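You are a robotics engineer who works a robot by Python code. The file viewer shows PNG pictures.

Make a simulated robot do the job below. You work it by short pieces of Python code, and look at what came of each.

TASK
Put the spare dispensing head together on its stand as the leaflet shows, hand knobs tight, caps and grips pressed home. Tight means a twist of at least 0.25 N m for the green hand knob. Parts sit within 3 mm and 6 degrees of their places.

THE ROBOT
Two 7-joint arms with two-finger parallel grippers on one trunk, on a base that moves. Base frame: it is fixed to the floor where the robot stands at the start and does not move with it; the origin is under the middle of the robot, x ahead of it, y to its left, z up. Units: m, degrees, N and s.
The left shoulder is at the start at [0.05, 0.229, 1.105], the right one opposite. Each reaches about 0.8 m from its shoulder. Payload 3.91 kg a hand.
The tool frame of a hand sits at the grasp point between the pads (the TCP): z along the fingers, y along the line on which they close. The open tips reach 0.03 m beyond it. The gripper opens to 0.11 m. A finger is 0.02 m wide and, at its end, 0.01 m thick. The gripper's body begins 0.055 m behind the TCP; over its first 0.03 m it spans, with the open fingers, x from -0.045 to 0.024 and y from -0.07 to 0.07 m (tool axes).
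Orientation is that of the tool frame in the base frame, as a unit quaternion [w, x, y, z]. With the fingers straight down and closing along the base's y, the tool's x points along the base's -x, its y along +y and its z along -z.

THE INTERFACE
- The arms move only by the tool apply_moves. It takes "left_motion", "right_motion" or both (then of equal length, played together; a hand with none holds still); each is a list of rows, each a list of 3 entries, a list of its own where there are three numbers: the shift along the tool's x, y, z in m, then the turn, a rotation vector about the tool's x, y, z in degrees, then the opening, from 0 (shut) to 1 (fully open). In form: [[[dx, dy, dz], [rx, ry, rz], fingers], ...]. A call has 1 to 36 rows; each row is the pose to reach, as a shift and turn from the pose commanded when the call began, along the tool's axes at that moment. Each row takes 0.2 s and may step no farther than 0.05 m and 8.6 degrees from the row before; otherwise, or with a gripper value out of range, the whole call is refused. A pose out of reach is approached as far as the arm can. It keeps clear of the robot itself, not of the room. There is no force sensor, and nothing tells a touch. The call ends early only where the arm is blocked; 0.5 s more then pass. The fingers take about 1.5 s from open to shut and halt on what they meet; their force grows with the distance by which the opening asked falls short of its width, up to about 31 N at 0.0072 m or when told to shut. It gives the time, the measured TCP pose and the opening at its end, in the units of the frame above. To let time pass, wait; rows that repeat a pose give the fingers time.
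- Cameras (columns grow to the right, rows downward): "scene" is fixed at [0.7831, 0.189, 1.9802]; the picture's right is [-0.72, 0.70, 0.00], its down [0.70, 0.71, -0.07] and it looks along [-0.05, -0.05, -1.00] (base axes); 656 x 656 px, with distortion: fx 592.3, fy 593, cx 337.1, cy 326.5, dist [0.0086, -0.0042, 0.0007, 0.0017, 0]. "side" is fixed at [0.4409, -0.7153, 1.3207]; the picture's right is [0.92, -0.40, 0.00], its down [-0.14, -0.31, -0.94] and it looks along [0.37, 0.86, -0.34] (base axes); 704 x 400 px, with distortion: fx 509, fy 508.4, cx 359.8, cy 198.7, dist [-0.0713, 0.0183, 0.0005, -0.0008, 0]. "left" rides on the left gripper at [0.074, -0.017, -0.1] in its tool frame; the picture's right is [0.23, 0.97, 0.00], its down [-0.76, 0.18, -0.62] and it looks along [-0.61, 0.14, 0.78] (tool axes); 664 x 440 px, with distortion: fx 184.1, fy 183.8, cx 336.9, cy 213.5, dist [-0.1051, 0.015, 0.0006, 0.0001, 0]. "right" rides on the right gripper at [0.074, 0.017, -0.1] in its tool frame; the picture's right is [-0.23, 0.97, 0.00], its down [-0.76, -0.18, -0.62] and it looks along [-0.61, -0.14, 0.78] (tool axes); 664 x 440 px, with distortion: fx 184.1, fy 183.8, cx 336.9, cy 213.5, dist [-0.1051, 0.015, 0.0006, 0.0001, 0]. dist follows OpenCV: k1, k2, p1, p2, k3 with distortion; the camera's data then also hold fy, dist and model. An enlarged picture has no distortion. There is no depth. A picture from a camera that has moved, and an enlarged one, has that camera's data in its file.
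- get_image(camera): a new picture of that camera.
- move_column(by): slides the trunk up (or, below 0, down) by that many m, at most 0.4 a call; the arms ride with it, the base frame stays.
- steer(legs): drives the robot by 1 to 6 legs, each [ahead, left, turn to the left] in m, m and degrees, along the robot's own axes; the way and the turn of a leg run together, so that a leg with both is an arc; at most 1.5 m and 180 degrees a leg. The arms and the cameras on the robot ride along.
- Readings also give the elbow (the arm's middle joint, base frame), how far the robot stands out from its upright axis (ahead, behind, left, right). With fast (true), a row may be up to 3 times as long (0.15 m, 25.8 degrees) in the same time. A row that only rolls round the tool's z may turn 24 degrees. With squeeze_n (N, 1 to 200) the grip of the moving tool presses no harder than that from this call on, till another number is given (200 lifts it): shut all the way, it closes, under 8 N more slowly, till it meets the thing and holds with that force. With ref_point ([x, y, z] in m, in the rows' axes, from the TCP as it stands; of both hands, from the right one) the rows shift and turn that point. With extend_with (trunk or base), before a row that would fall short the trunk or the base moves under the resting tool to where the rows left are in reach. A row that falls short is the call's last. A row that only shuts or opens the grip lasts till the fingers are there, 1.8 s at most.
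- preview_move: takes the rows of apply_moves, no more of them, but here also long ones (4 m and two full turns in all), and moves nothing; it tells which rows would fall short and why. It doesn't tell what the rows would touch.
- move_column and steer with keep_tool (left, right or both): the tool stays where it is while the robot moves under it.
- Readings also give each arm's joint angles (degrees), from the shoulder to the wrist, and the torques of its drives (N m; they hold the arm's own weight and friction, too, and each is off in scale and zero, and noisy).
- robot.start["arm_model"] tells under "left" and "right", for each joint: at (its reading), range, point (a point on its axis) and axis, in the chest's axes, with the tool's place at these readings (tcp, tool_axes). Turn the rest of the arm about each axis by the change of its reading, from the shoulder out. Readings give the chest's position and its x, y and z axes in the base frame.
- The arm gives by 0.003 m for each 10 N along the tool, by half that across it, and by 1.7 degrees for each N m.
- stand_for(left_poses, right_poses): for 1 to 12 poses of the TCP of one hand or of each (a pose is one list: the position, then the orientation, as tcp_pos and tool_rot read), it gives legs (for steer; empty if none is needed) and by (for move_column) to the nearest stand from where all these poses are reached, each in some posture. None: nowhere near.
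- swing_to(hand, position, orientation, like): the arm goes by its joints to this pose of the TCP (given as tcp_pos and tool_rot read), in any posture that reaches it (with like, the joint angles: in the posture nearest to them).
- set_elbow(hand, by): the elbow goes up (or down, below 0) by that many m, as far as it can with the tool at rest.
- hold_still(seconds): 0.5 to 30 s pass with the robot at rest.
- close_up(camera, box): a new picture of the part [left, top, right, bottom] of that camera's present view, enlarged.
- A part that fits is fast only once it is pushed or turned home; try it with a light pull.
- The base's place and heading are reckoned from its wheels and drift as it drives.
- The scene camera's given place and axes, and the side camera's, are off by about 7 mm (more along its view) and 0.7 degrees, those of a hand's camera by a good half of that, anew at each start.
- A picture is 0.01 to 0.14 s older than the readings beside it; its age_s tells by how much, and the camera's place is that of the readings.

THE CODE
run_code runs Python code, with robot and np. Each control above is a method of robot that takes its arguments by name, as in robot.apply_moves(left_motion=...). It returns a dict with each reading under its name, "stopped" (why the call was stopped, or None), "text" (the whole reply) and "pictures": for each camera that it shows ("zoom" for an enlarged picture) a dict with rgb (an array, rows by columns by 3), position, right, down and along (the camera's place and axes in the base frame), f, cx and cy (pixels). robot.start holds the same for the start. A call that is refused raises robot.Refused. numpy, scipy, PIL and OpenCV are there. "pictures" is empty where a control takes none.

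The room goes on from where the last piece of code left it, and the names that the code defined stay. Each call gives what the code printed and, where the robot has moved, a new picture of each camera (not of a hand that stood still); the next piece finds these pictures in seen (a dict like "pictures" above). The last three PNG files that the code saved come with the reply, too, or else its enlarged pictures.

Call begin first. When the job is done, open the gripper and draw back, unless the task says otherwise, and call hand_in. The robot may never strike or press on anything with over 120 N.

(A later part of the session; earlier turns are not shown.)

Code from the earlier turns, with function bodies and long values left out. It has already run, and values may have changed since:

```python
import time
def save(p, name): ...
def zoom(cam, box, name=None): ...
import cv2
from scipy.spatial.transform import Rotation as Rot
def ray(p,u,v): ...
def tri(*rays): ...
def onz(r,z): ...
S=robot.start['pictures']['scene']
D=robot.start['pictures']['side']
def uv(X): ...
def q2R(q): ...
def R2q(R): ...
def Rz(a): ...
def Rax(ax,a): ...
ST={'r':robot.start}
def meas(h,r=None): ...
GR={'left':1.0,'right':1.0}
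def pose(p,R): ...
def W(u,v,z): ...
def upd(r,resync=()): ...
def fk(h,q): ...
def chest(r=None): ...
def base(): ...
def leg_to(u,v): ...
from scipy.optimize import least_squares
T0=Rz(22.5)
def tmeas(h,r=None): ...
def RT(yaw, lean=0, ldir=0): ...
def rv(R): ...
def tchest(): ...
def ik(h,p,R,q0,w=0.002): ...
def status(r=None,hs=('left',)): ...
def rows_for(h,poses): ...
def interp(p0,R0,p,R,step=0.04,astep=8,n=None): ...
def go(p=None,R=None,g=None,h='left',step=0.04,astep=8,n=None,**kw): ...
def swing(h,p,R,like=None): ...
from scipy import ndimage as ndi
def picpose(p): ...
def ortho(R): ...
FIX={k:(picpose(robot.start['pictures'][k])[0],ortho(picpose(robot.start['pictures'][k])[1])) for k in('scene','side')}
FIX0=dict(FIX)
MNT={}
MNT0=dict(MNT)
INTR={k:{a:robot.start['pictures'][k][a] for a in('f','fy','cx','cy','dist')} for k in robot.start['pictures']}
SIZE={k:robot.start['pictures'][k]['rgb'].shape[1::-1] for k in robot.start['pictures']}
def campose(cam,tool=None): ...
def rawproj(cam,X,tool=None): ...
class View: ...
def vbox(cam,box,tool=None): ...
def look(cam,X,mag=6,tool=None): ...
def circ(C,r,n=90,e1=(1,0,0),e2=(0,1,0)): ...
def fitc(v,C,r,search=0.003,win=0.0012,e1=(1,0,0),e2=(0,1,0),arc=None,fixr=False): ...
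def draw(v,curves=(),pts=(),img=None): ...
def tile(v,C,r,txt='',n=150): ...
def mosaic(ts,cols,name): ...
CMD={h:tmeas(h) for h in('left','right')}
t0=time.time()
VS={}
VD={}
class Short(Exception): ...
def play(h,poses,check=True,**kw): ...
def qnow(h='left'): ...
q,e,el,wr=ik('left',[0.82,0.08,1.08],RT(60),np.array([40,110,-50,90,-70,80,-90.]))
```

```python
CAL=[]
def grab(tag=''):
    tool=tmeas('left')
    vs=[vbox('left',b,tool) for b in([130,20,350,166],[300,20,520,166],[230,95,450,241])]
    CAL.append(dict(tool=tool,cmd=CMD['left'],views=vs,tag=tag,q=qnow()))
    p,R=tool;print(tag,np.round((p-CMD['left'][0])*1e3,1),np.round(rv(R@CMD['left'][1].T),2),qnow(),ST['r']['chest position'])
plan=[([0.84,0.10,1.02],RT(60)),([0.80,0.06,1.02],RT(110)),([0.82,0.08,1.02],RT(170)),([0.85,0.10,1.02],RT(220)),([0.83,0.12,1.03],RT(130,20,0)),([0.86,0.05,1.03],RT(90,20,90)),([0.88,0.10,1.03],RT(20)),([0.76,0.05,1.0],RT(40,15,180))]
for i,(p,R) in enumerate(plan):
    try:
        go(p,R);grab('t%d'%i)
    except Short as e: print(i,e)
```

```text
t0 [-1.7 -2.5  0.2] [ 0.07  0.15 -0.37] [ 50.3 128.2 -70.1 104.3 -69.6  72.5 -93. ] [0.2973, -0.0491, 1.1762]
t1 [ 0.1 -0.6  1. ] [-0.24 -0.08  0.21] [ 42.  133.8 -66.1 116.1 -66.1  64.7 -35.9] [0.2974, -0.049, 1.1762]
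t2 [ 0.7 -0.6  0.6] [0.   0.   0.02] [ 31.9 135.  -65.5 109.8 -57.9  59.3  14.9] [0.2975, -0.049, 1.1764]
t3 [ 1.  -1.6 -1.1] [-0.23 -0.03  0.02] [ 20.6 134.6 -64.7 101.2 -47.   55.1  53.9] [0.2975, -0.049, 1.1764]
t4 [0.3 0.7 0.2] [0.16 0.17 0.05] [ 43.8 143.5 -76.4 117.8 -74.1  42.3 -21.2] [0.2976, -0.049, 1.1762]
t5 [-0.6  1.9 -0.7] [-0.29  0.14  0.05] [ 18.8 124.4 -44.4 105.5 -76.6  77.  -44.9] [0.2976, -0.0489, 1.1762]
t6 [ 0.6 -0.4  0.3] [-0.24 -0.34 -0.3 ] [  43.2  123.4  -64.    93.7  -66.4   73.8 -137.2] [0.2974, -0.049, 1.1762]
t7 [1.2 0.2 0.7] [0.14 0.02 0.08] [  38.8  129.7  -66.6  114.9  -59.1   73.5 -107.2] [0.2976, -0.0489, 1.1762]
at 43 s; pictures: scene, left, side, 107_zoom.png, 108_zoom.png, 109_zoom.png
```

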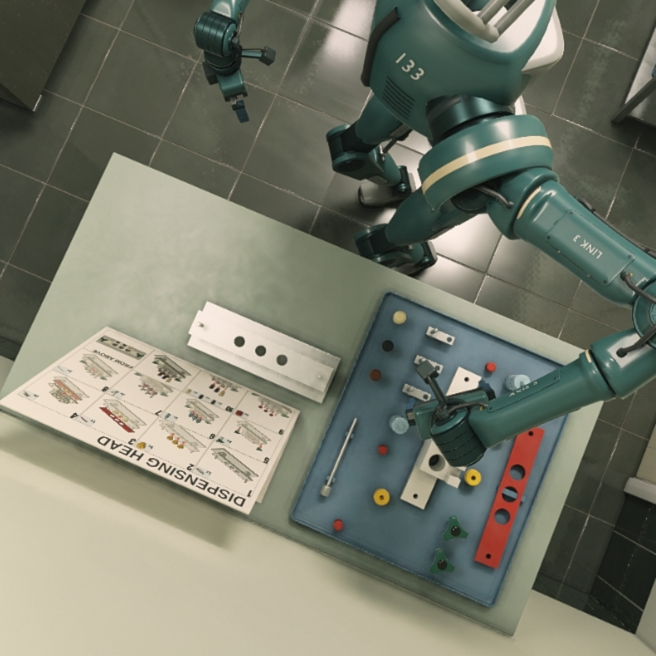

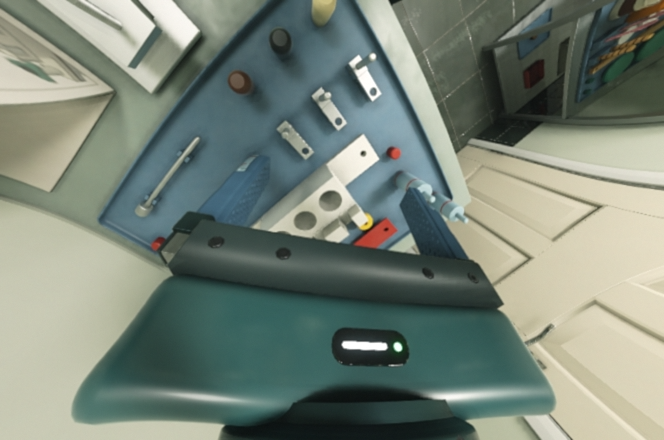

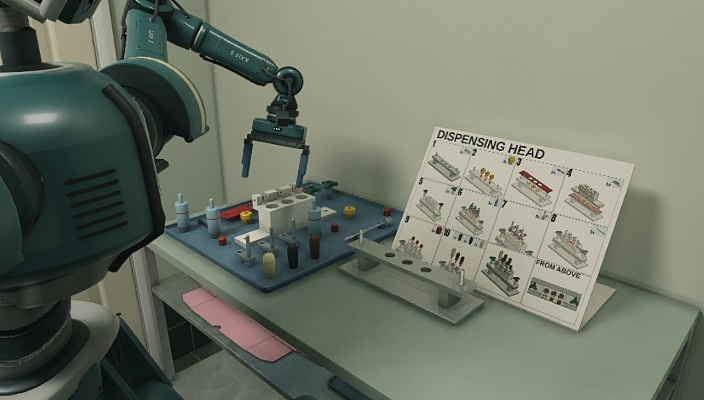

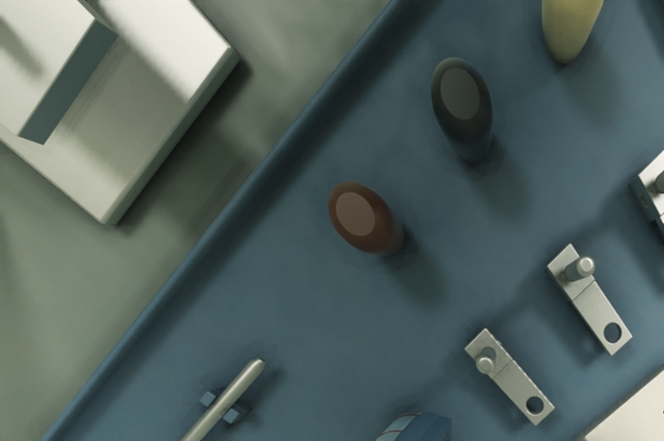

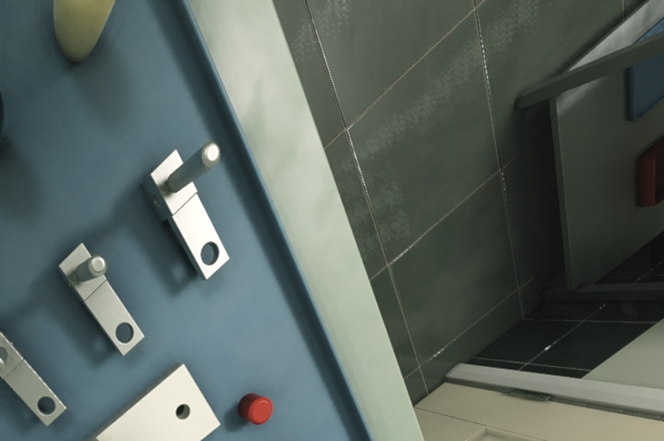

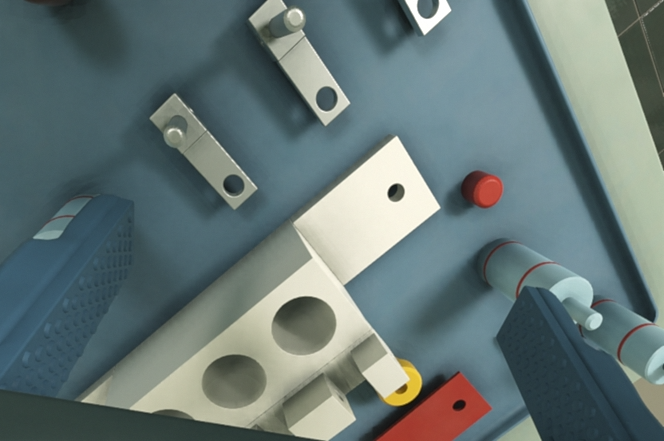

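```python
go([0.80,0.0,1.08],RT(30));go([0.80,-0.25,1.06],RT(0))
plan=[([0.81,-0.27,0.98],RT(0)),([0.81,-0.27,0.98],RT(-40)),([0.81,-0.24,0.98],RT(45)),([0.81,-0.24,0.98],RT(90)),([0.80,-0.27,0.98],RT(140)),([0.80,-0.22,1.0],RT(90,20,-90)),([0.82,-0.27,1.0],RT(10,20,0)),([0.82,-0.27,0.94],RT(0))]
for i,(p,R) in enumerate(plan):
    try:
        go(p,R);grab('s%d'%i)
    except Short as e: print(i,e)
save(CAL[-1]['views'][2].img,'a.png')
```

```text
s0 [-2.1  0.3  0.2] [ 0.11 -0.02  0.23] [ -42.3  128.7   23.1  103.5  -65.8   60.7 -100.8] [0.2962, -0.0492, 1.1738]
s1 [-0.3  0.1 -1. ] [-0.06 -0.1   0.14] [ -44.6  125.8   27.5  103.3  -69.    63.7 -139.6] [0.2964, -0.0492, 1.1738]
s2 [-1.2  0.8  1.1] [ 0.02 -0.11  0.33] [-34.3 128.6  12.6 107.2 -63.9  57.1 -58.9] [0.2963, -0.0492, 1.1738]
s3 [0.8 0.3 0.3] [ 0.13 -0.19  0.34] [-33.5 133.7   8.  106.9 -58.4  52.5 -17.1] [0.2964, -0.0497, 1.1765]
s4 [-0.4  0.7  0. ] [0.41 0.02 0.01] [-38.8 134.6  15.9 105.3 -59.9  54.9  37.4] [0.2963, -0.0499, 1.1762]
s5 [-0.6 -0.2 -0.7] [ 0.05  0.22 -0.11] [ -3.5 103.5  -4.8 116.9 -75.5  57.4 -16.6] [0.2964, -0.0498, 1.1762]
s6 [-0.1 -1.1 -0.3] [ 0.13 -0.07 -0.03] [-36.1 132.9  19.2 114.2 -88.8  57.7 -69.4] [0.2963, -0.0497, 1.1762]
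s7 [ 1.7 -1.3  1.3] [-0.22  0.04  0.1 ] [ -50.6  127.5   25.9  100.3  -69.4   57.4 -101.3] [0.2965, -0.0497, 1.1762]
at 60 s; pictures: scene, left, side, a.png
```

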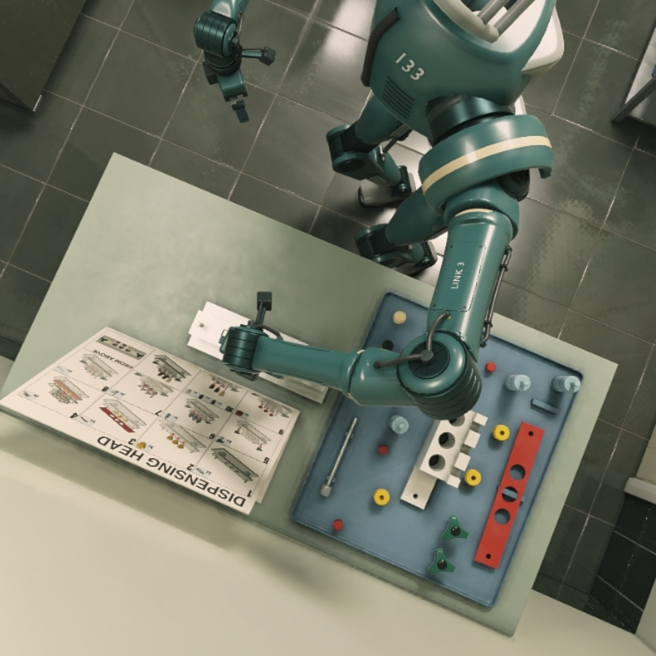

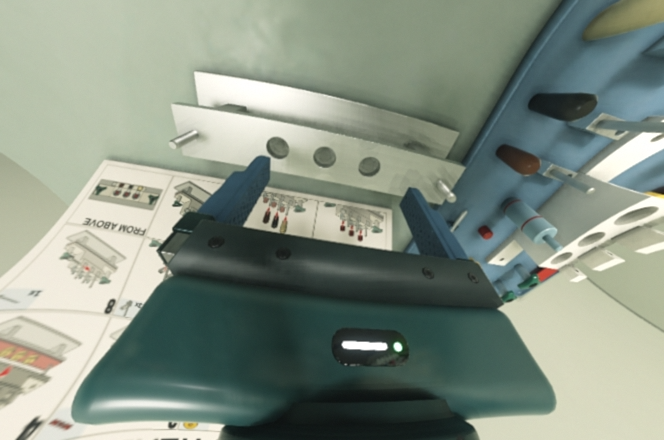

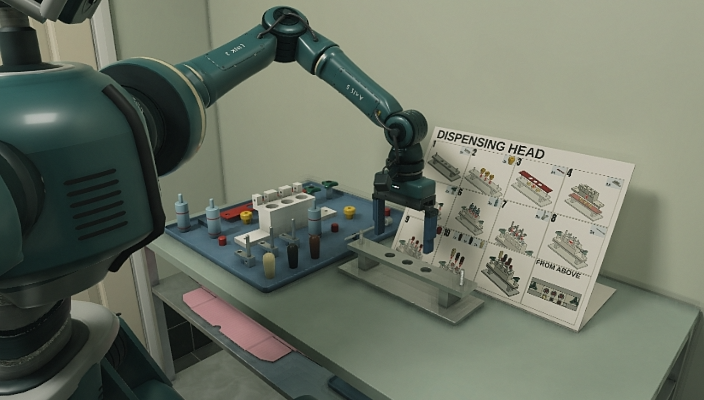

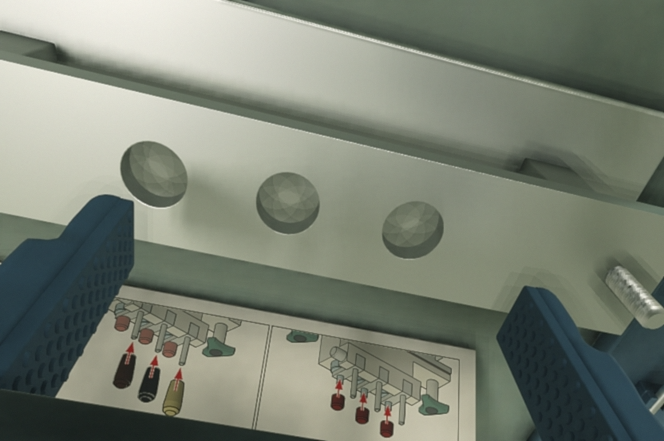

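```python
def rawn(p,u,v):
    o,d=ray(p,u,v);R=np.array([p['right'],p['down'],p['along']]).T;y=R.T@d;return y/y[2]
OBS=[]  # (feature, cam, poseindex, normalized dir, sigma)
for n,px in dict(b0=(457,418),b1=(446,440),b2=(437,462),f0=(467,379),f1=(416,496),l0=(450,339),l1=(439,368),l2=(426,397),n0=(381,497),n1=(473,478),n2=(501,432),hR=(239,341.5),hM=(260.5,350.5),hL=(281.5,360)).items():
    OBS.append((n,'scene',None,rawn(S,*px),0.0015))
for n,v,px in [('b0',VD[1],(315,156)),('b1',VD[1],(404,126)),('b2',VD[1],(489,101)),('f1',VD[1],(634,181)),('l1',VD[1],(258,371)),('l2',VD[1],(385,323)),('n2',VD[1],(161,195)),('hL',VD[4],(359,236)),('hM',VD[4],(461,279)),('hR',VD[4],(571,323))]:
    OBS.append((n,'side',None,v.nrm(*px),0.001))
OBS.append(('n0','side',None,rawn(D,349.5,207),.002))
for n,i,px in [('hR',15,(153,174)),('hM',15,(288,203)),('hL',15,(413,230)),('b0',7,(304,325)),('b1',7,(234,381)),('f0',7,(396,192)),('l2',7,(233,185)),('l1',7,(326,98)),('l0',7,(428,7))]:
    OBS.append((n,'left',i,CAL[i]['views'][2].nrm(*px),0.003))
for n,px in dict(b2=(311,150),b1=(338,142),b0=(365,134)).items(): pass
F={}
for n,c,i,y,s in OBS:
    if c=='scene':
        o,R=FIX0['scene'];F[n]=onz((o,R@y),{'b':.9,'f':.83,'l':.835,'n':.845,'h':.865}[n[0]])
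def dpose(P,x): return P[0]+x[:3],Rot.from_rotvec(x[3:]).as_matrix()@P[1]
def BA(OBS,F,sp=0.0007,sr=0.003,loss='cauchy',use='tool',same=()):
    names=list(F);ids=sorted({o[2] for o in OBS if o[2] is not None})
    x0=np.r_[np.zeros(18+6*len(ids)),np.concatenate([F[n] for n in names])]
    fi=np.array([names.index(o[0]) for o in OBS]);ci=np.array([{'scene':0,'side':1}.get(o[1],2+(ids.index(o[2]) if o[2] is not None else 0)) for o in OBS])
    Yo=np.array([o[3][:2] for o in OBS]);sg=np.array([o[4] for o in OBS])
    def unpack(x):
        m=dpose(MNT0['left'],x[12:18]);cams=[dpose(FIX0['scene'],x[:6]),dpose(FIX0['side'],x[6:12])];tools={}
        for k,i in enumerate(ids):
            p,R=dpose(CAL[i][use],x[18+6*k:24+6*k]);tools[i]=(p,R);cams.append((p+R@m[0],R@m[1]))
        return m,cams,tools,x[18+6*len(ids):].reshape(-1,3)
    def f(x):
        m,cams,tools,X=unpack(x);O=np.array([c[0] for c in cams])[ci];Rm=np.array([c[1] for c in cams])[ci]
        Y=np.einsum('ni,nij->nj',X[fi]-O,Rm);e=(Y[:,:2]/Y[:,2:]-Yo)/sg[:,None]
        if loss=='cauchy':
            n=np.linalg.norm(e,axis=1,keepdims=True)+1e-9;e=e/n*np.sqrt(4*np.log1p(n*n/4))
        pr=np.r_[[.008]*3,[.012]*3,[.008]*3,[.012]*3,[.004]*3,[.007]*3,np.tile([sp]*3+[sr]*3,len(ids))]
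        ex=[(X[names.index(a)][2]-X[names.index(b)][2])/1e-4 for a,b in same]
        return np.r_[e.ravel(),x[:len(pr)]/pr,(X[:,2]-x0[len(pr):].reshape(-1,3)[:,2])/0.03,ex]
    s=least_squares(f,x0,x_scale=1e-3);m,cams,tools,X=unpack(s.x)
    return s,m,cams,tools,dict(zip(names,X))
s,m,cams,tools,F=BA(OBS,F)
print(s.cost,s.x[:18].reshape(3,6));print(F)
FIX={'scene':cams[0],'side':cams[1]};MNT['left']=m
```

```text
4.982309905411036 [[-0.0027 -0.0045  0.0021 -0.0108  0.006   0.0136]
 [-0.0001  0.002   0.0007 -0.004  -0.001   0.0097]
 [ 0.0004 -0.0031  0.0008  0.0015 -0.001   0.0017]]
{'b0': array([0.7789, 0.0926, 0.8953]), 'b1': array([0.822 , 0.091 , 0.8971]), 'b2': array([0.8655, 0.0904, 0.8968]), 'f0': array([0.702 , 0.093 , 0.8396]), 'f1': array([0.944 , 0.0904, 0.8393]), 'l0': array([0.6449, 0.0335, 0.8414]), 'l1': array([0.7056, 0.0327, 0.8459]), 'l2': array([0.7653, 0.0336, 0.8461]), 'n0': array([0.969 , 0.0287, 0.8593]), 'n1': array([0.8684, 0.1742, 0.845 ]), 'n2': array([0.7674, 0.187 , 0.8551]), 'hR': array([ 0.8142, -0.3306,  0.8758]), 'hM': array([ 0.8137, -0.2866,  0.8754]), 'hL': array([ 0.8133, -0.2431,  0.8756])}
at 60 s; pictures: none, as the robot has not moved
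```

```python
RAD={'b':0.0155,'f':0.0048,'l':0.0052,'n':0.0042,'h':0.0108}
F['n1'][2]=F['n2'][2]=F['n0'][2]=0.857
for n in('l0','l1','l2'):F[n][2]=0.846
def inside(v,C,r,m=6):
    o,R=v.pose()
    if (np.array(C)-o)@R[:,2]<0.02:return False
    P=v.proj(circ(C,r+0.001,12));h,w=v.img.shape[:2]
    return P[:,0].min()>m and P[:,1].min()>m and P[:,0].max()<w-m and P[:,1].max()<h-m
def detect(search):
    O=[];ts=[];rr={}
    sets=[('scene',None,list(VS.values())[1:]),('side',None,list(VD.values()))]+[('left',i,c['views']) for i,c in enumerate(CAL)]
    for cam,i,vs in sets:
        for n,C in F.items():
            r=RAD[n[0]];c=[v for v in vs if inside(v,C,r)]
            if not c: continue
            v=min(c,key=lambda v:np.linalg.norm(v.proj(C)-np.array(v.img.shape[1::-1])/2))
            C2,r2,q=fitc(v,C,r,search=search,win=0.001)
            if q>0.62 and abs(r2-r)<0.0007:
                O.append((n,cam,i,v.nrm(*v.proj(C2)),0.00015 if cam!='left' else 0.0005));ts.append(tile(v,C2,r2,'%s %s %.2f'%(n,i if i is not None else cam,q),80));rr.setdefault(n[0],[]).append(r2)
    return O,ts,rr
O,ts,rr=detect(0.004);print(len(O),{k:(np.round(np.median(a)*1e3,2),len(a)) for k,a in rr.items()})
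mosaic(ts,12,'a.png')
```

```text
115 {'b': (np.float64(15.28), 23), 'f': (np.float64(4.76), 16), 'l': (np.float64(5.14), 23), 'n': (np.float64(4.23), 23), 'h': (np.float64(10.55), 30)}
at 60 s; pictures: a.png
```

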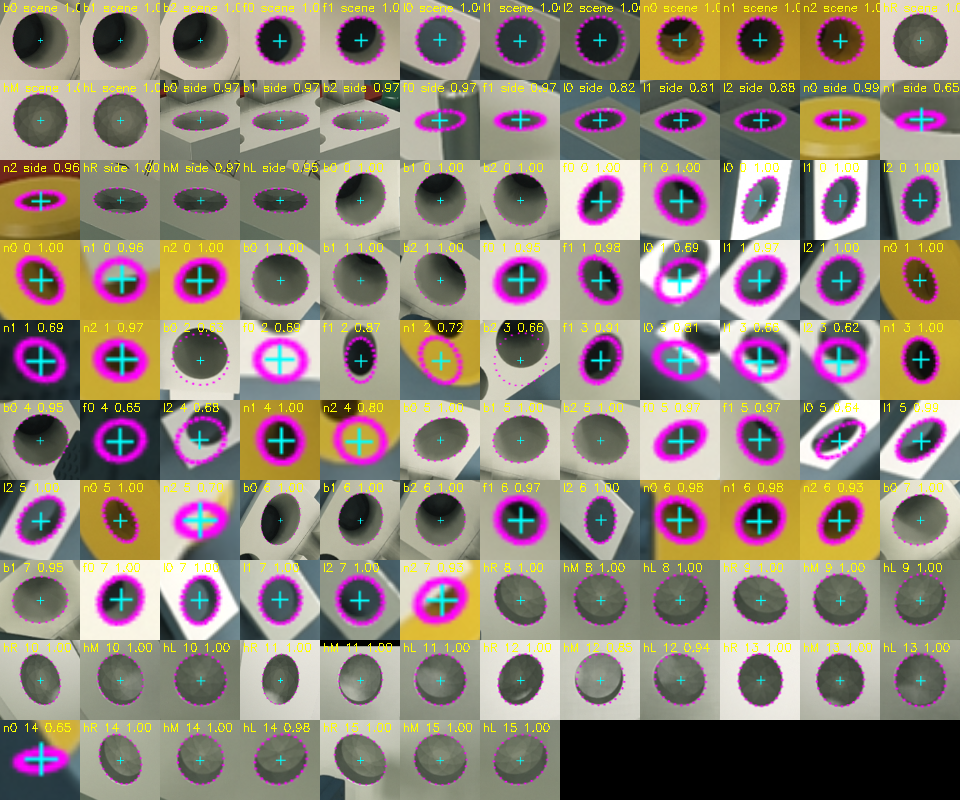

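```python
def detect(search,qmin=0.93):
    O=[];ts=[];rr={}
    sets=[('scene',None,list(VS.values())[1:]),('side',None,list(VD.values()))]+[('left',i,c['views']) for i,c in enumerate(CAL)]
    for cam,i,vs in sets:
        for n,C in F.items():
            r=RAD[n[0]];c=[v for v in vs if inside(v,C,r)]
            if not c: continue
            v=min(c,key=lambda v:np.linalg.norm(v.proj(C)-np.array(v.img.shape[1::-1])/2))
            C2,r2,q=fitc(v,C,r,search=search,win=0.001)
            if q>qmin and abs(r2-r)<0.0005:
                O.append((n,cam,i,v.nrm(*v.proj(C2)),0.00012 if cam!='left' else 0.0004));ts.append(tile(v,C2,r2,'%s %s'%(n,i if i is not None else cam),80));rr.setdefault(n[0],[]).append(r2)
    return O,ts,rr
same=[('hR','hM'),('hM','hL'),('b0','b1'),('b1','b2'),('f0','f1'),('n0','n1'),('n1','n2'),('l0','l1'),('l1','l2')]
for it in range(3):
    O,ts,rr=detect(0.004 if it<2 else 0.002);RAD={k:np.median(a) for k,a in rr.items()}
    s,m,cams,tools,F=BA(O,F,same=same);FIX={'scene':cams[0],'side':cams[1]};MNT['left']=m
    e=s.fun[:2*len(O)].reshape(-1,2);print(len(O),s.cost,np.median(np.linalg.norm(e,axis=1)),np.sum(np.linalg.norm(e,axis=1)>3))
    if it>0:
        for i,t in tools.items():
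            for v in CAL[i]['views']: v.tool=t
print(s.x[:18].reshape(3,6));print(RAD)
for k in F: print(k,F[k])
for i,t in tools.items(): print(i,'true-read',np.round((t[0]-CAL[i]['tool'][0])*1e3,1),np.round(rv(t[1]@CAL[i]['tool'][1].T),2),'true-cmd',np.round((t[0]-CAL[i]['cmd'][0])*1e3,1),np.round(rv(t[1]@CAL[i]['cmd'][1].T),2),sum(o[2]==i for o in O))
```

```text
92 22.883564101763934 0.26260972523722537 0
118 26.30756809039839 0.2576895557880802 0
116 25.636415907135184 0.2532681312579833 0
[[ 0.0042 -0.0052  0.011  -0.0087  0.0095  0.0137]
 [ 0.0067 -0.0002  0.0043 -0.0024  0.0054  0.0125]
 [-0.0021 -0.0037 -0.0009  0.0001 -0.0054 -0.0006]]
{'b': np.float64(0.01544542632122144), 'f': np.float64(0.004842999671756915), 'l': np.float64(0.005185040057923585), 'n': np.float64(0.004319850043734959), 'h': np.float64(0.010645105139849351)}
b0 [0.7825 0.0956 0.8955]
b1 [0.8264 0.0951 0.8956]
b2 [0.8703 0.0945 0.8956]
f0 [0.7048 0.0965 0.8377]
f1 [0.9481 0.0936 0.8377]
l0 [0.6486 0.0342 0.8456]
l1 [0.7084 0.0351 0.8455]
l2 [0.7683 0.036  0.8455]
n0 [0.9745 0.0339 0.8538]
n1 [0.8708 0.1766 0.8538]
n2 [0.7717 0.1934 0.8539]
hR [ 0.8171 -0.33    0.8753]
hM [ 0.8166 -0.2861  0.8753]
hL [ 0.8161 -0.2422  0.8753]
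0 true-read [-0.2  0.1 -0.8] [-0.08 -0.04  0.07] true-cmd [-1.9 -2.4 -0.6] [-0.01  0.11 -0.29] 11
1 true-read [ 0.3  0.3 -0.5] [ 0.03 -0.11 -0.03] true-cmd [ 0.5 -0.3  0.5] [-0.21 -0.19  0.19] 10
2 true-read [ 0.  -0.1 -0. ] [-0.1   0.11  0.02] true-cmd [ 0.8 -0.7  0.6] [-0.1   0.11  0.04] 7
3 true-read [-0.3  0.5  1.1] [ 0.   -0.05 -0.02] true-cmd [ 0.8 -1.1 -0. ] [-0.22 -0.09 -0.  ] 9
4 true-read [-0.1 -0.8 -0.4] [ 0.03 -0.06  0.01] true-cmd [ 0.2 -0.2 -0.2] [0.19 0.12 0.06] 9
5 true-read [ 0.5 -0.1  0.6] [-0.04  0.02  0.09] true-cmd [-0.1  1.8 -0.1] [-0.32  0.16  0.14] 9
6 true-read [ 0.3 -0.  -0.1] [ 0.   -0.03  0.08] true-cmd [ 0.9 -0.5  0.2] [-0.23 -0.37 -0.22] 8
7 true-read [ 0.  -0.2  0.1] [-0.04 -0.01 -0.1 ] true-cmd [1.2 0.  0.8] [ 0.11  0.01 -0.02] 6
8 true-read [ 0.4 -0.2 -0.3] [-0.   -0.04 -0.01] true-cmd [-1.7  0.1 -0.1] [ 0.11 -0.06  0.22] 3
9 true-read [ 0.1 -0.3  0.6] [-0.06 -0.01 -0.  ] true-cmd [-0.3 -0.2 -0.4] [-0.12 -0.11  0.13] 3
10 true-read [ 0.8 -0.  -0.4] [ 0.01 -0.08  0.02] true-cmd [-0.4  0.8  0.7] [ 0.03 -0.19  0.34] 3
11 true-read [-0.7  0.  -0.2] [ 0.01  0.08 -0.06] true-cmd [0.1 0.3 0.1] [ 0.13 -0.12  0.28] 3
12 true-read [-0.4 -0.4  0.4] [-0.05  0.03  0.03] true-cmd [-0.8  0.3  0.4] [0.36 0.05 0.04] 3
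13 true-read [0.6 0.3 0.2] [ 0.01 -0.08 -0.1 ] true-cmd [-0.1  0.1 -0.5] [ 0.05  0.14 -0.21] 3
14 true-read [-0.   0.2  0.5] [-0.    0.01  0.07] true-cmd [-0.2 -0.9  0.2] [ 0.12 -0.06  0.04] 3
15 true-read [-1.3  0.7 -1.1] [0.06 0.09 0.  ] true-cmd [ 0.4 -0.6  0.2] [-0.16  0.13  0.1 ] 3
at 60 s; pictures: none, as the robot has not moved
```

```python
def rawray(cam,u,v):
    p=robot.start['pictures'][cam];o,R=FIX[cam];d=R@rawn(p,u,v);return o,d/np.linalg.norm(d)
def best(vs,C,r=0.01):
    c=[v for v in vs if inside(v,C,r,0)] or list(vs)
    return min(c,key=lambda v:np.abs((v.proj(C)/np.array(v.img.shape[1::-1]))-.5).max())
def rect(v,O_,e1,e2,a,b,px=0.00015,grid=0.005,lab=True):
    # plane picture: columns along e1 from a[0]..a[1], rows along e2 from b[1] (top) to b[0]
    A=np.arange(a[0],a[1],px);B=np.arange(b[1],b[0],-px)
    im=np.clip(v.sample(np.array(O_)+A[None,:,None]*np.array(e1)+B[:,None,None]*np.array(e2)),0,255).astype(np.uint8).copy()
    if grid:
        for t in np.arange(np.ceil(a[0]/grid-1e-6),a[1]/grid):
            x=int(round((t*grid-a[0])/px));im[::5,min(x,im.shape[1]-1)]=(255,255,255) if t%2==0 else (0,0,0)
            if lab and t%2==0: cv2.putText(im,'%d'%round(t*grid*1e3),(x+1,10),0,0.33,(255,255,0),1)
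        for t in np.arange(np.ceil(b[0]/grid-1e-6),b[1]/grid):
            y=int(round((b[1]-t*grid)/px));im[min(y,im.shape[0]-1),::5]=(255,255,255) if t%2==0 else (0,0,0)
            if lab and t%2==0: cv2.putText(im,'%d'%round(t*grid*1e3),(0,y-1),0,0.33,(255,255,0),1)
    return im
def prof(v,xy,z0,z1,hw=0.02,px=0.00015,grid=0.005):
    o,R=v.pose();d=np.r_[np.array(xy[:2])-o[:2],0];d/=np.linalg.norm(d);e1=np.array([d[1],-d[0],0])
    return rect(v,[xy[0],xy[1],0],e1,[0,0,1],(-hw,hw),(z0,z1),px,grid)
P={}
for n,a,b in [('studL',(319,377),(361,231)),('studR',(199.6,325),(462,272)),('cream',(400,317),(269,254)),('black',(387.5,345.5),(292,246)),('brown',(375.5,375),(314,236)),('cap0',(338.5,525),(387,208)),('cap1',(383,450),(334,224)),('cap2',(490.5,367),(222,237)),('p0',(402,424.5),(314,199)),('p1',(525.5,383),(212,198)),('p2',(577,384),(180,194)),('k0',(442,565),(329.5,182)),('k1',(455.5,531.5),(314,186)),('rod0',(436,330),(248,235)),('rod1',(424,360),(272,227)),('rod2',(411,390),(293,219))]:
    P[n],e=tri(rawray('scene',*a),rawray('side',*b));print(n,P[n],np.round(e[0]*1e3,1))
ims=[prof(best(VD.values(),X),X,0.82,0.93,0.02,0.00018) for X in [F['n0'],P['p1']-[0,0,.04],P['cream']-[0,0,.02],P['cap2'],P['studR']]]
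save(np.hstack(ims),'a.png')
ims=[prof(best(VD.values(),X),X,0.82,0.91,0.03,0.00018) for X in [P['k0']-[0,0,.02],P['rod0']-[0,0,.02],P['p0']-[0,0,.04]]]
save(np.hstack(ims),'b.png')
```

```text
studL [ 0.816  -0.164   0.9024] 0.4
studR [ 0.8193 -0.4062  0.8987] 0.3
cream [ 0.6515 -0.0716  0.8764] 0.2
black [ 0.7097 -0.0711  0.8736] 0.4
brown [ 0.7698 -0.0696  0.876 ] 0.3
cap0 [ 1.056  -0.0196  0.8457] 1.0
cap1 [0.8933 0.0026 0.8442] 0.7
cap2 [0.6642 0.1283 0.8442] 0.8
p0 [0.8335 0.0051 0.9234] 1.3
p1 [0.6752 0.1779 0.923 ] 0.3
p2 [0.639  0.2631 0.9206] 0.1
k0 [1.0369 0.1787 0.8747] 0.8
k1 [0.9735 0.1748 0.8795] 3.5
rod0 [ 0.6497 -0.0026  0.8959] 0.9
rod1 [ 0.71   -0.0012  0.8946] 1.5
rod2 [ 0.7691 -0.0003  0.895 ] 0.1
at 60 s; pictures: a.png, b.png
```

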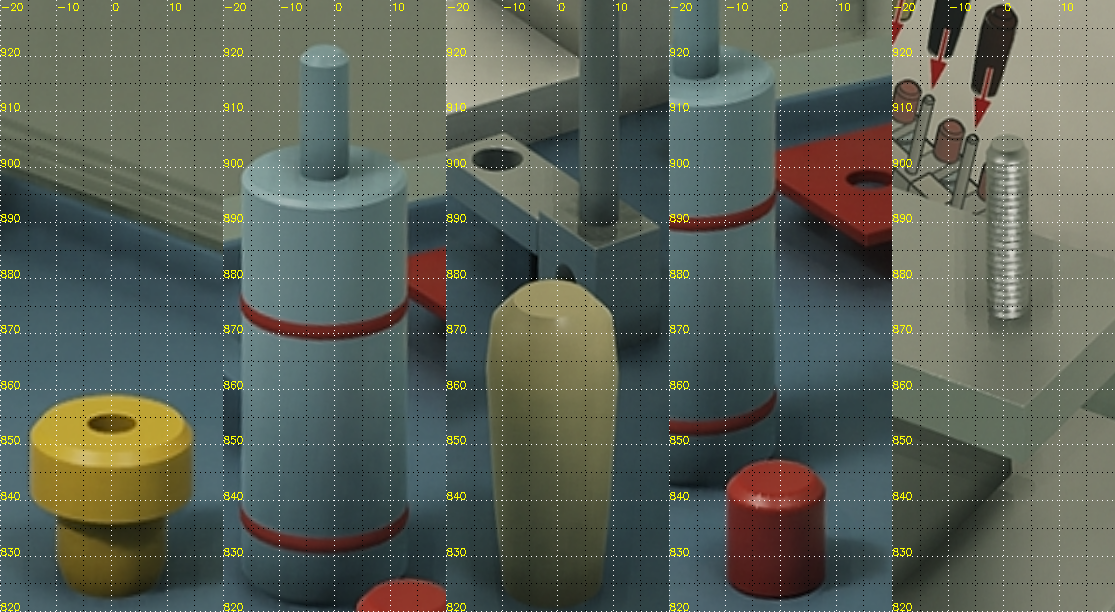

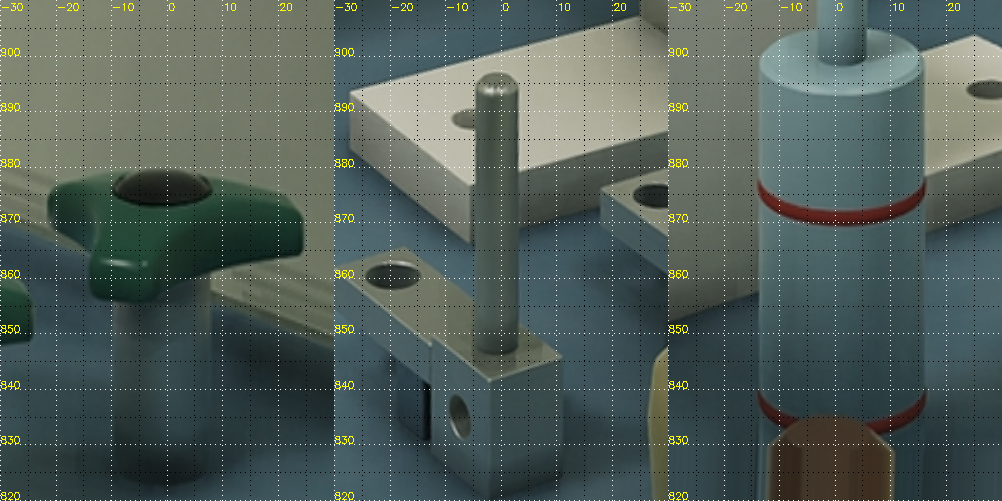

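```python
def seg(a,b,n=20): return np.linspace(np.array(a,float),np.array(b,float),n)
def fingers(tool,w):
    p,R=tool;cs=[]
    for s_ in(-1,1):
        y=s_*w/2
        for a,b in [((-.01,y,-.03),(-.01,y,.03)),((.01,y,-.03),(.01,y,.03)),((-.01,y,.03),(.01,y,.03)),((.01,y,.03),(.01,y+s_*.01,.03)),((-.01,y,.03),(-.01,y+s_*.01,.03)),((.01,y+s_*.01,.03),(.01,y+s_*.01,.0))]:
            cs.append(p+seg(a,b,12)@R.T)
    return cs
def locate(views,feats,tool0=None,sp=0.002,sr=0.0015,verbose=True,search=0.003,qmin=0.8):
    # hand pose from known circles: feats = [(C,r)]
    tool0=tool0 or views[0].tool;ob=[]
    for C,r in feats:
        c=[v for v in views if inside(v,C,r)]
        if not c: continue
        v=best(c,C,r);C2,r2,q=fitc(v,C,r,search=search,win=0.001)
        if q>qmin and abs(r2-r)<0.0005: ob.append((np.array(C),v.nrm(*v.proj(C2))[:2]))
    cam=views[0].cam
    def f(x):
        o,R=campose(cam,dpose(tool0,x));e=[]
        for C,y in ob:
            Y=(C-o)@R;e+=list((Y[:2]/Y[2]-y)/0.0003)
        return np.r_[e,x[:3]/sp,x[3:]/sr]
    s=least_squares(f,np.zeros(6),x_scale=1e-3);t=dpose(tool0,s.x)
    if verbose: print('locate n',len(ob),'cost %.1f'%s.cost,'d',np.round(s.x[:3]*1e3,2),np.round(np.degrees(s.x[3:]),2))
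    for v in views: v.tool=t
    return t
HOLES=[(F[k],RAD['h']) for k in('hR','hM','hL')]
go([0.78,-0.286,0.95],RT(0),g=0.3);r=go(g=0.3)
v=vbox('left',[250,100,430,220]);t=locate([v],HOLES);w=r['left_gripper_width'];print(w,t[0])
save(draw(v,fingers(t,w)),'a.png')
v2=look('side',t[0]);save(draw(v2,fingers(t,w)),'b.png')
```

```text
locate n 2 cost 0.1 d [ 0.27 -0.28 -0.29] [-0.01 -0.    0.02]
0.0335 [ 0.7811 -0.2856  0.9498]
at 61 s; pictures: scene, left, side, a.png, b.png
```

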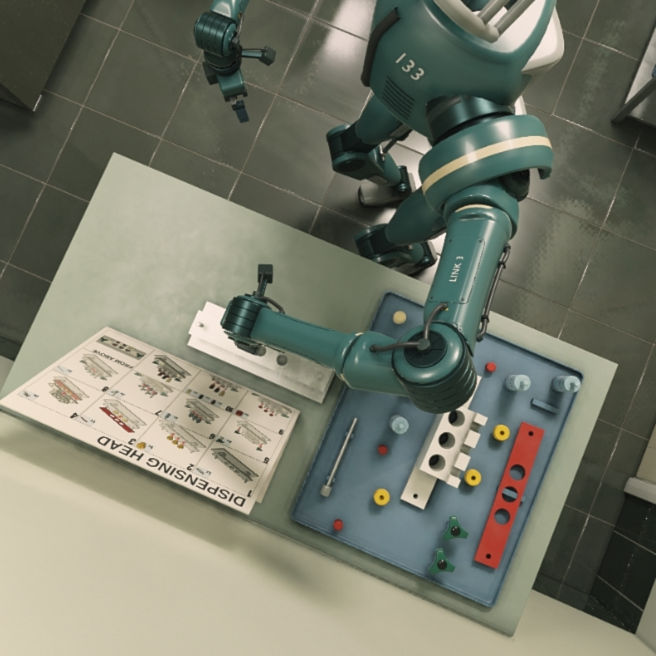

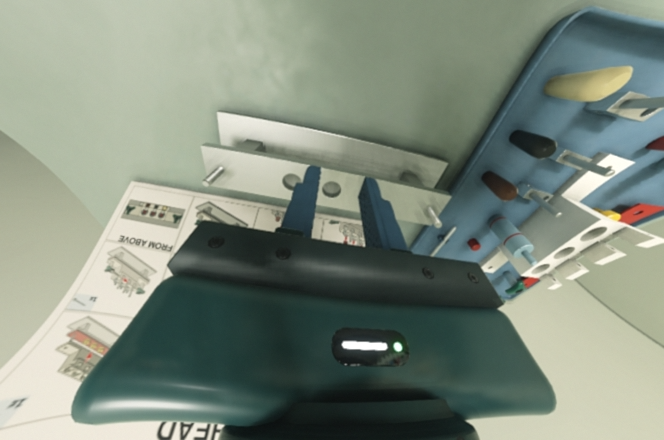

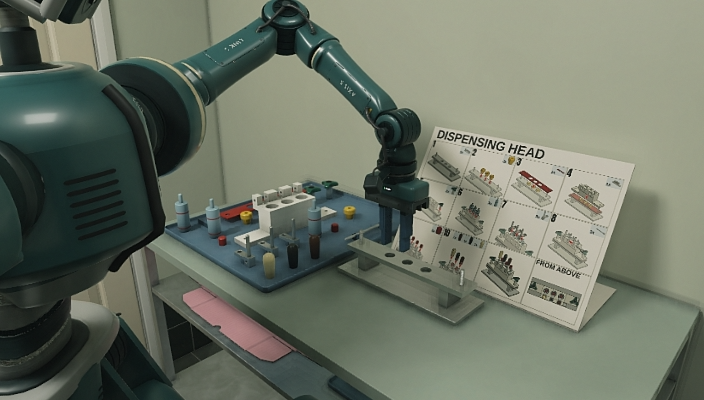

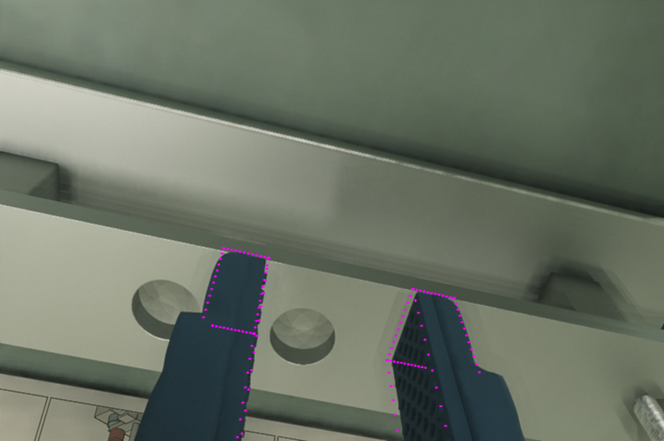

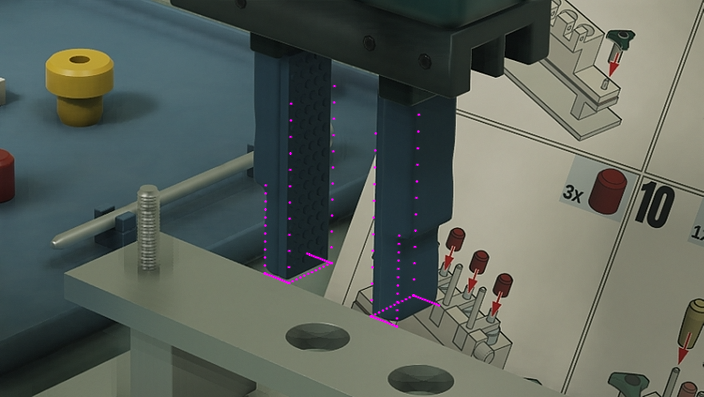

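```python
FE={k:(F[k].copy(),RAD[k[0]]) for k in F}
TRUE={}
def hviews(feats,h='left',mag=4,tool=None):
    tool=tool or tmeas(h);vs=[]
    for C,r in feats:
        (c,),(d,)=rawproj(h,C,tool)
        o,R=campose(h,tool);Y=(C-o)@R
        if d<0.03 or np.hypot(Y[0],Y[1])/Y[2]>1.5 or not(25<c[0]<640 and 12<c[1]<228+(c[0]-250)*(0.18 if h=='left' else -0.1)): continue
        if any(inside(v,C,r+0.003) for v in vs): continue
        vs.append(look(h,C,mag,tool))
    return vs
def loc(names,h='left',verbose=True,**kw):
    feats=[FE[n] for n in names];vs=hviews(feats,h);ST['vs']=vs
    t=locate(vs,feats,sp=0.0007,verbose=verbose,**kw) if vs else tmeas(h)
    TRUE[h]=t;return t
def servo(p,R,names,h='left',tol=0.00025,atol=0.25,n=4,verbose=True,locf=None):
    p=np.array(p,float)
    for i in range(n+1):
        t=locf() if locf else loc(names,h,verbose=False)
        e=p-t[0];a=rv(R@t[1].T)
        if verbose: print('  servo',i,np.round(e*1e3,2),np.round(a,2))
        if (np.linalg.norm(e[:2])<tol and abs(e[2])<tol*2 and np.linalg.norm(a)<atol) or i==n: break
        assert np.linalg.norm(e)<0.008 and np.linalg.norm(a)<3
        Rn=Rot.from_rotvec(np.radians(a)).as_matrix()@CMD[h][1] if np.linalg.norm(a)>=atol*0.7 else CMD[h][1]
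        go(CMD[h][0]+e,Rn,h=h,check=False)
    return t
def dmove(d,h='left',**kw): return go(CMD[h][0]+np.array(d,float),h=h,**kw)
def grip(wd,h='left',**kw):
    r=go(g=min(1,wd/0.11),h=h,check=False,**kw);return r[h+'_gripper_width']
TRAY=['b0','b1','b2','f0','f1','l0','l1','l2','n0','n1','n2']
go([0.80,-0.25,1.02],RT(45),g=0.42);go([0.90,0.0,1.02],RT(90));go([F['n0'][0],F['n0'][1],0.99]);go([F['n0'][0],F['n0'][1],0.90],step=0.02)
servo([F['n0'][0],F['n0'][1],0.90],RT(90),TRAY)
dmove([0,0,-0.026],step=0.01)
t=servo([F['n0'][0],F['n0'][1],0.874],RT(90),TRAY);status()
v=look('left',F['n0'],5,t);save(draw(v,[circ(F['n0'],0.0043,20)]+fingers(t,ST['r']['left_gripper_width'])),'a.png')
```

```text
servo 0 [0.98 0.3  0.37] [-0.05  0.    0.16]
  servo 1 [-0.55 -0.18  0.01] [0.04 0.09 0.18]
  servo 2 [0.12 0.24 0.05] [ 0.    0.06 -0.28]
  servo 3 [-0.02  0.05 -0.43] [-0.05 -0.01  0.12]
  servo 0 [-0.28 -0.12 -0.3 ] [-0.01  0.03  0.15]
  servo 1 [-0.62 -0.03 -0.31] [-0.01  0.02  0.13]
  servo 2 [0.28 0.45 0.8 ] [-0.04  0.04  0.14]
  servo 3 [ 0.58 -0.5  -0.47] [-0.08  0.07  0.12]
  servo 4 [-0.2  -0.02 -0.28] [-0.07  0.02  0.13]
left t 71.1 p [0.9751 0.0342 0.8739] err mm [ 0.2  0.2 -0.2] deg [-0.04 -0.15  0.03] w 0.0464 
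   q [6.7, 90.7, -30.5, 66.9, -79.4, 68.5, -65.3] tq [6.14, 14.0, 5.37, -0.77, -0.1, 0.0, 0.14] chz 1.1733 elb [0.71 0.13 1.17]
at 71 s; pictures: scene, left, side, a.png
```

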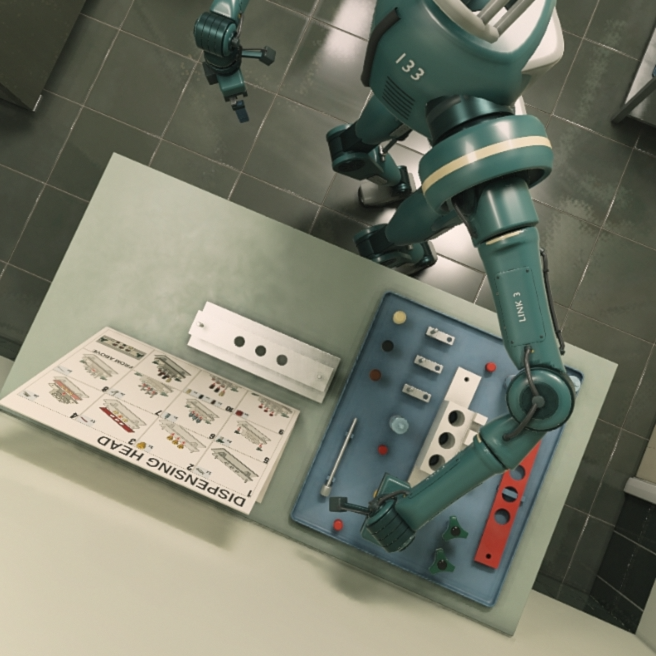

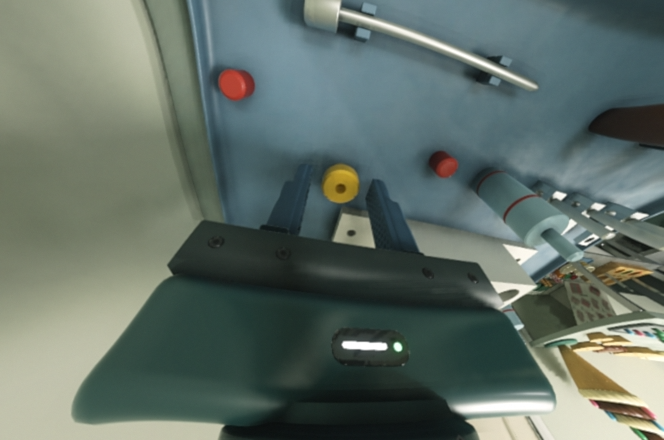

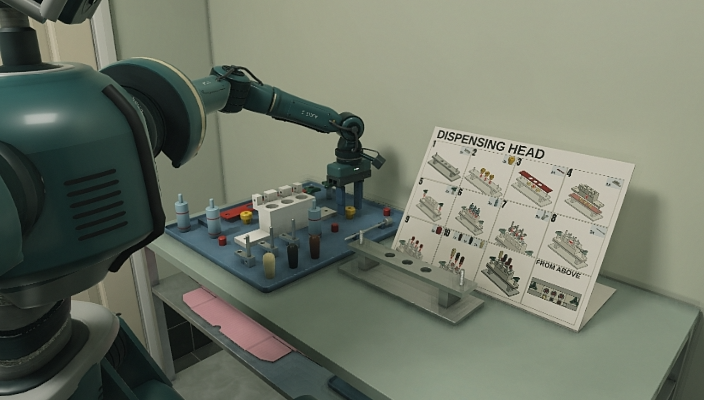

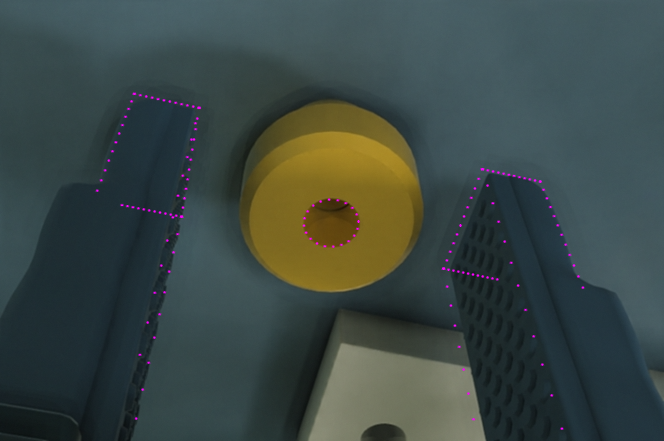

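```python
def inhand(c_tool,r,h='left',mag=6,name=None,**kw):
    # fit a circle (normal = tool z) given in tool axes
    I=(np.zeros(3),np.eye(3));v=look(h,np.array(c_tool,float),mag,I)
    C,r2,q=fitc(v,c_tool,r,**kw);print('inhand',np.round(C*1e3,2),round(r2*1e3,2),round(q,2))
    if name: save(draw(v,[circ(C,r2,30)]),name)
    return C,v
tg=TRUE['left']
print(grip(0,squeeze_n=22))
c0=tg[1].T@(F['n0']-tg[0]);print(c0)
C,v=inhand(c0,RAD['n'])
dmove([0,0,0.03],step=0.01);go([0.95,0.0,1.0])
C,v=inhand(c0,RAD['n'],name='a.png')
go([0.8161,-0.2422,0.96]);status()
vs=look('side',tmeas('left')[0]-[0,0,.04]);save(vs.img,'b.png')
```

```text
0.0278
[0.     0.0002 0.0205]
inhand [-0.12  0.17 20.47] 4.45 1.0
inhand [-0.11  0.16 20.47] 4.45 1.0
left t 76.2 p [ 0.8152 -0.2421  0.9562] err mm [-0.9  0.1 -3.8] deg [-0.14 -0.22  0.03] w 0.0278 
   q [-42.3, 124.0, 19.8, 105.1, -70.2, 58.7, -12.2] tq [11.01, 6.28, 4.95, -1.84, 0.02, -0.1, 0.08] chz 1.1768 elb [0.74 0.01 1.3 ]
at 76 s; pictures: scene, left, side, a.png, b.png
```

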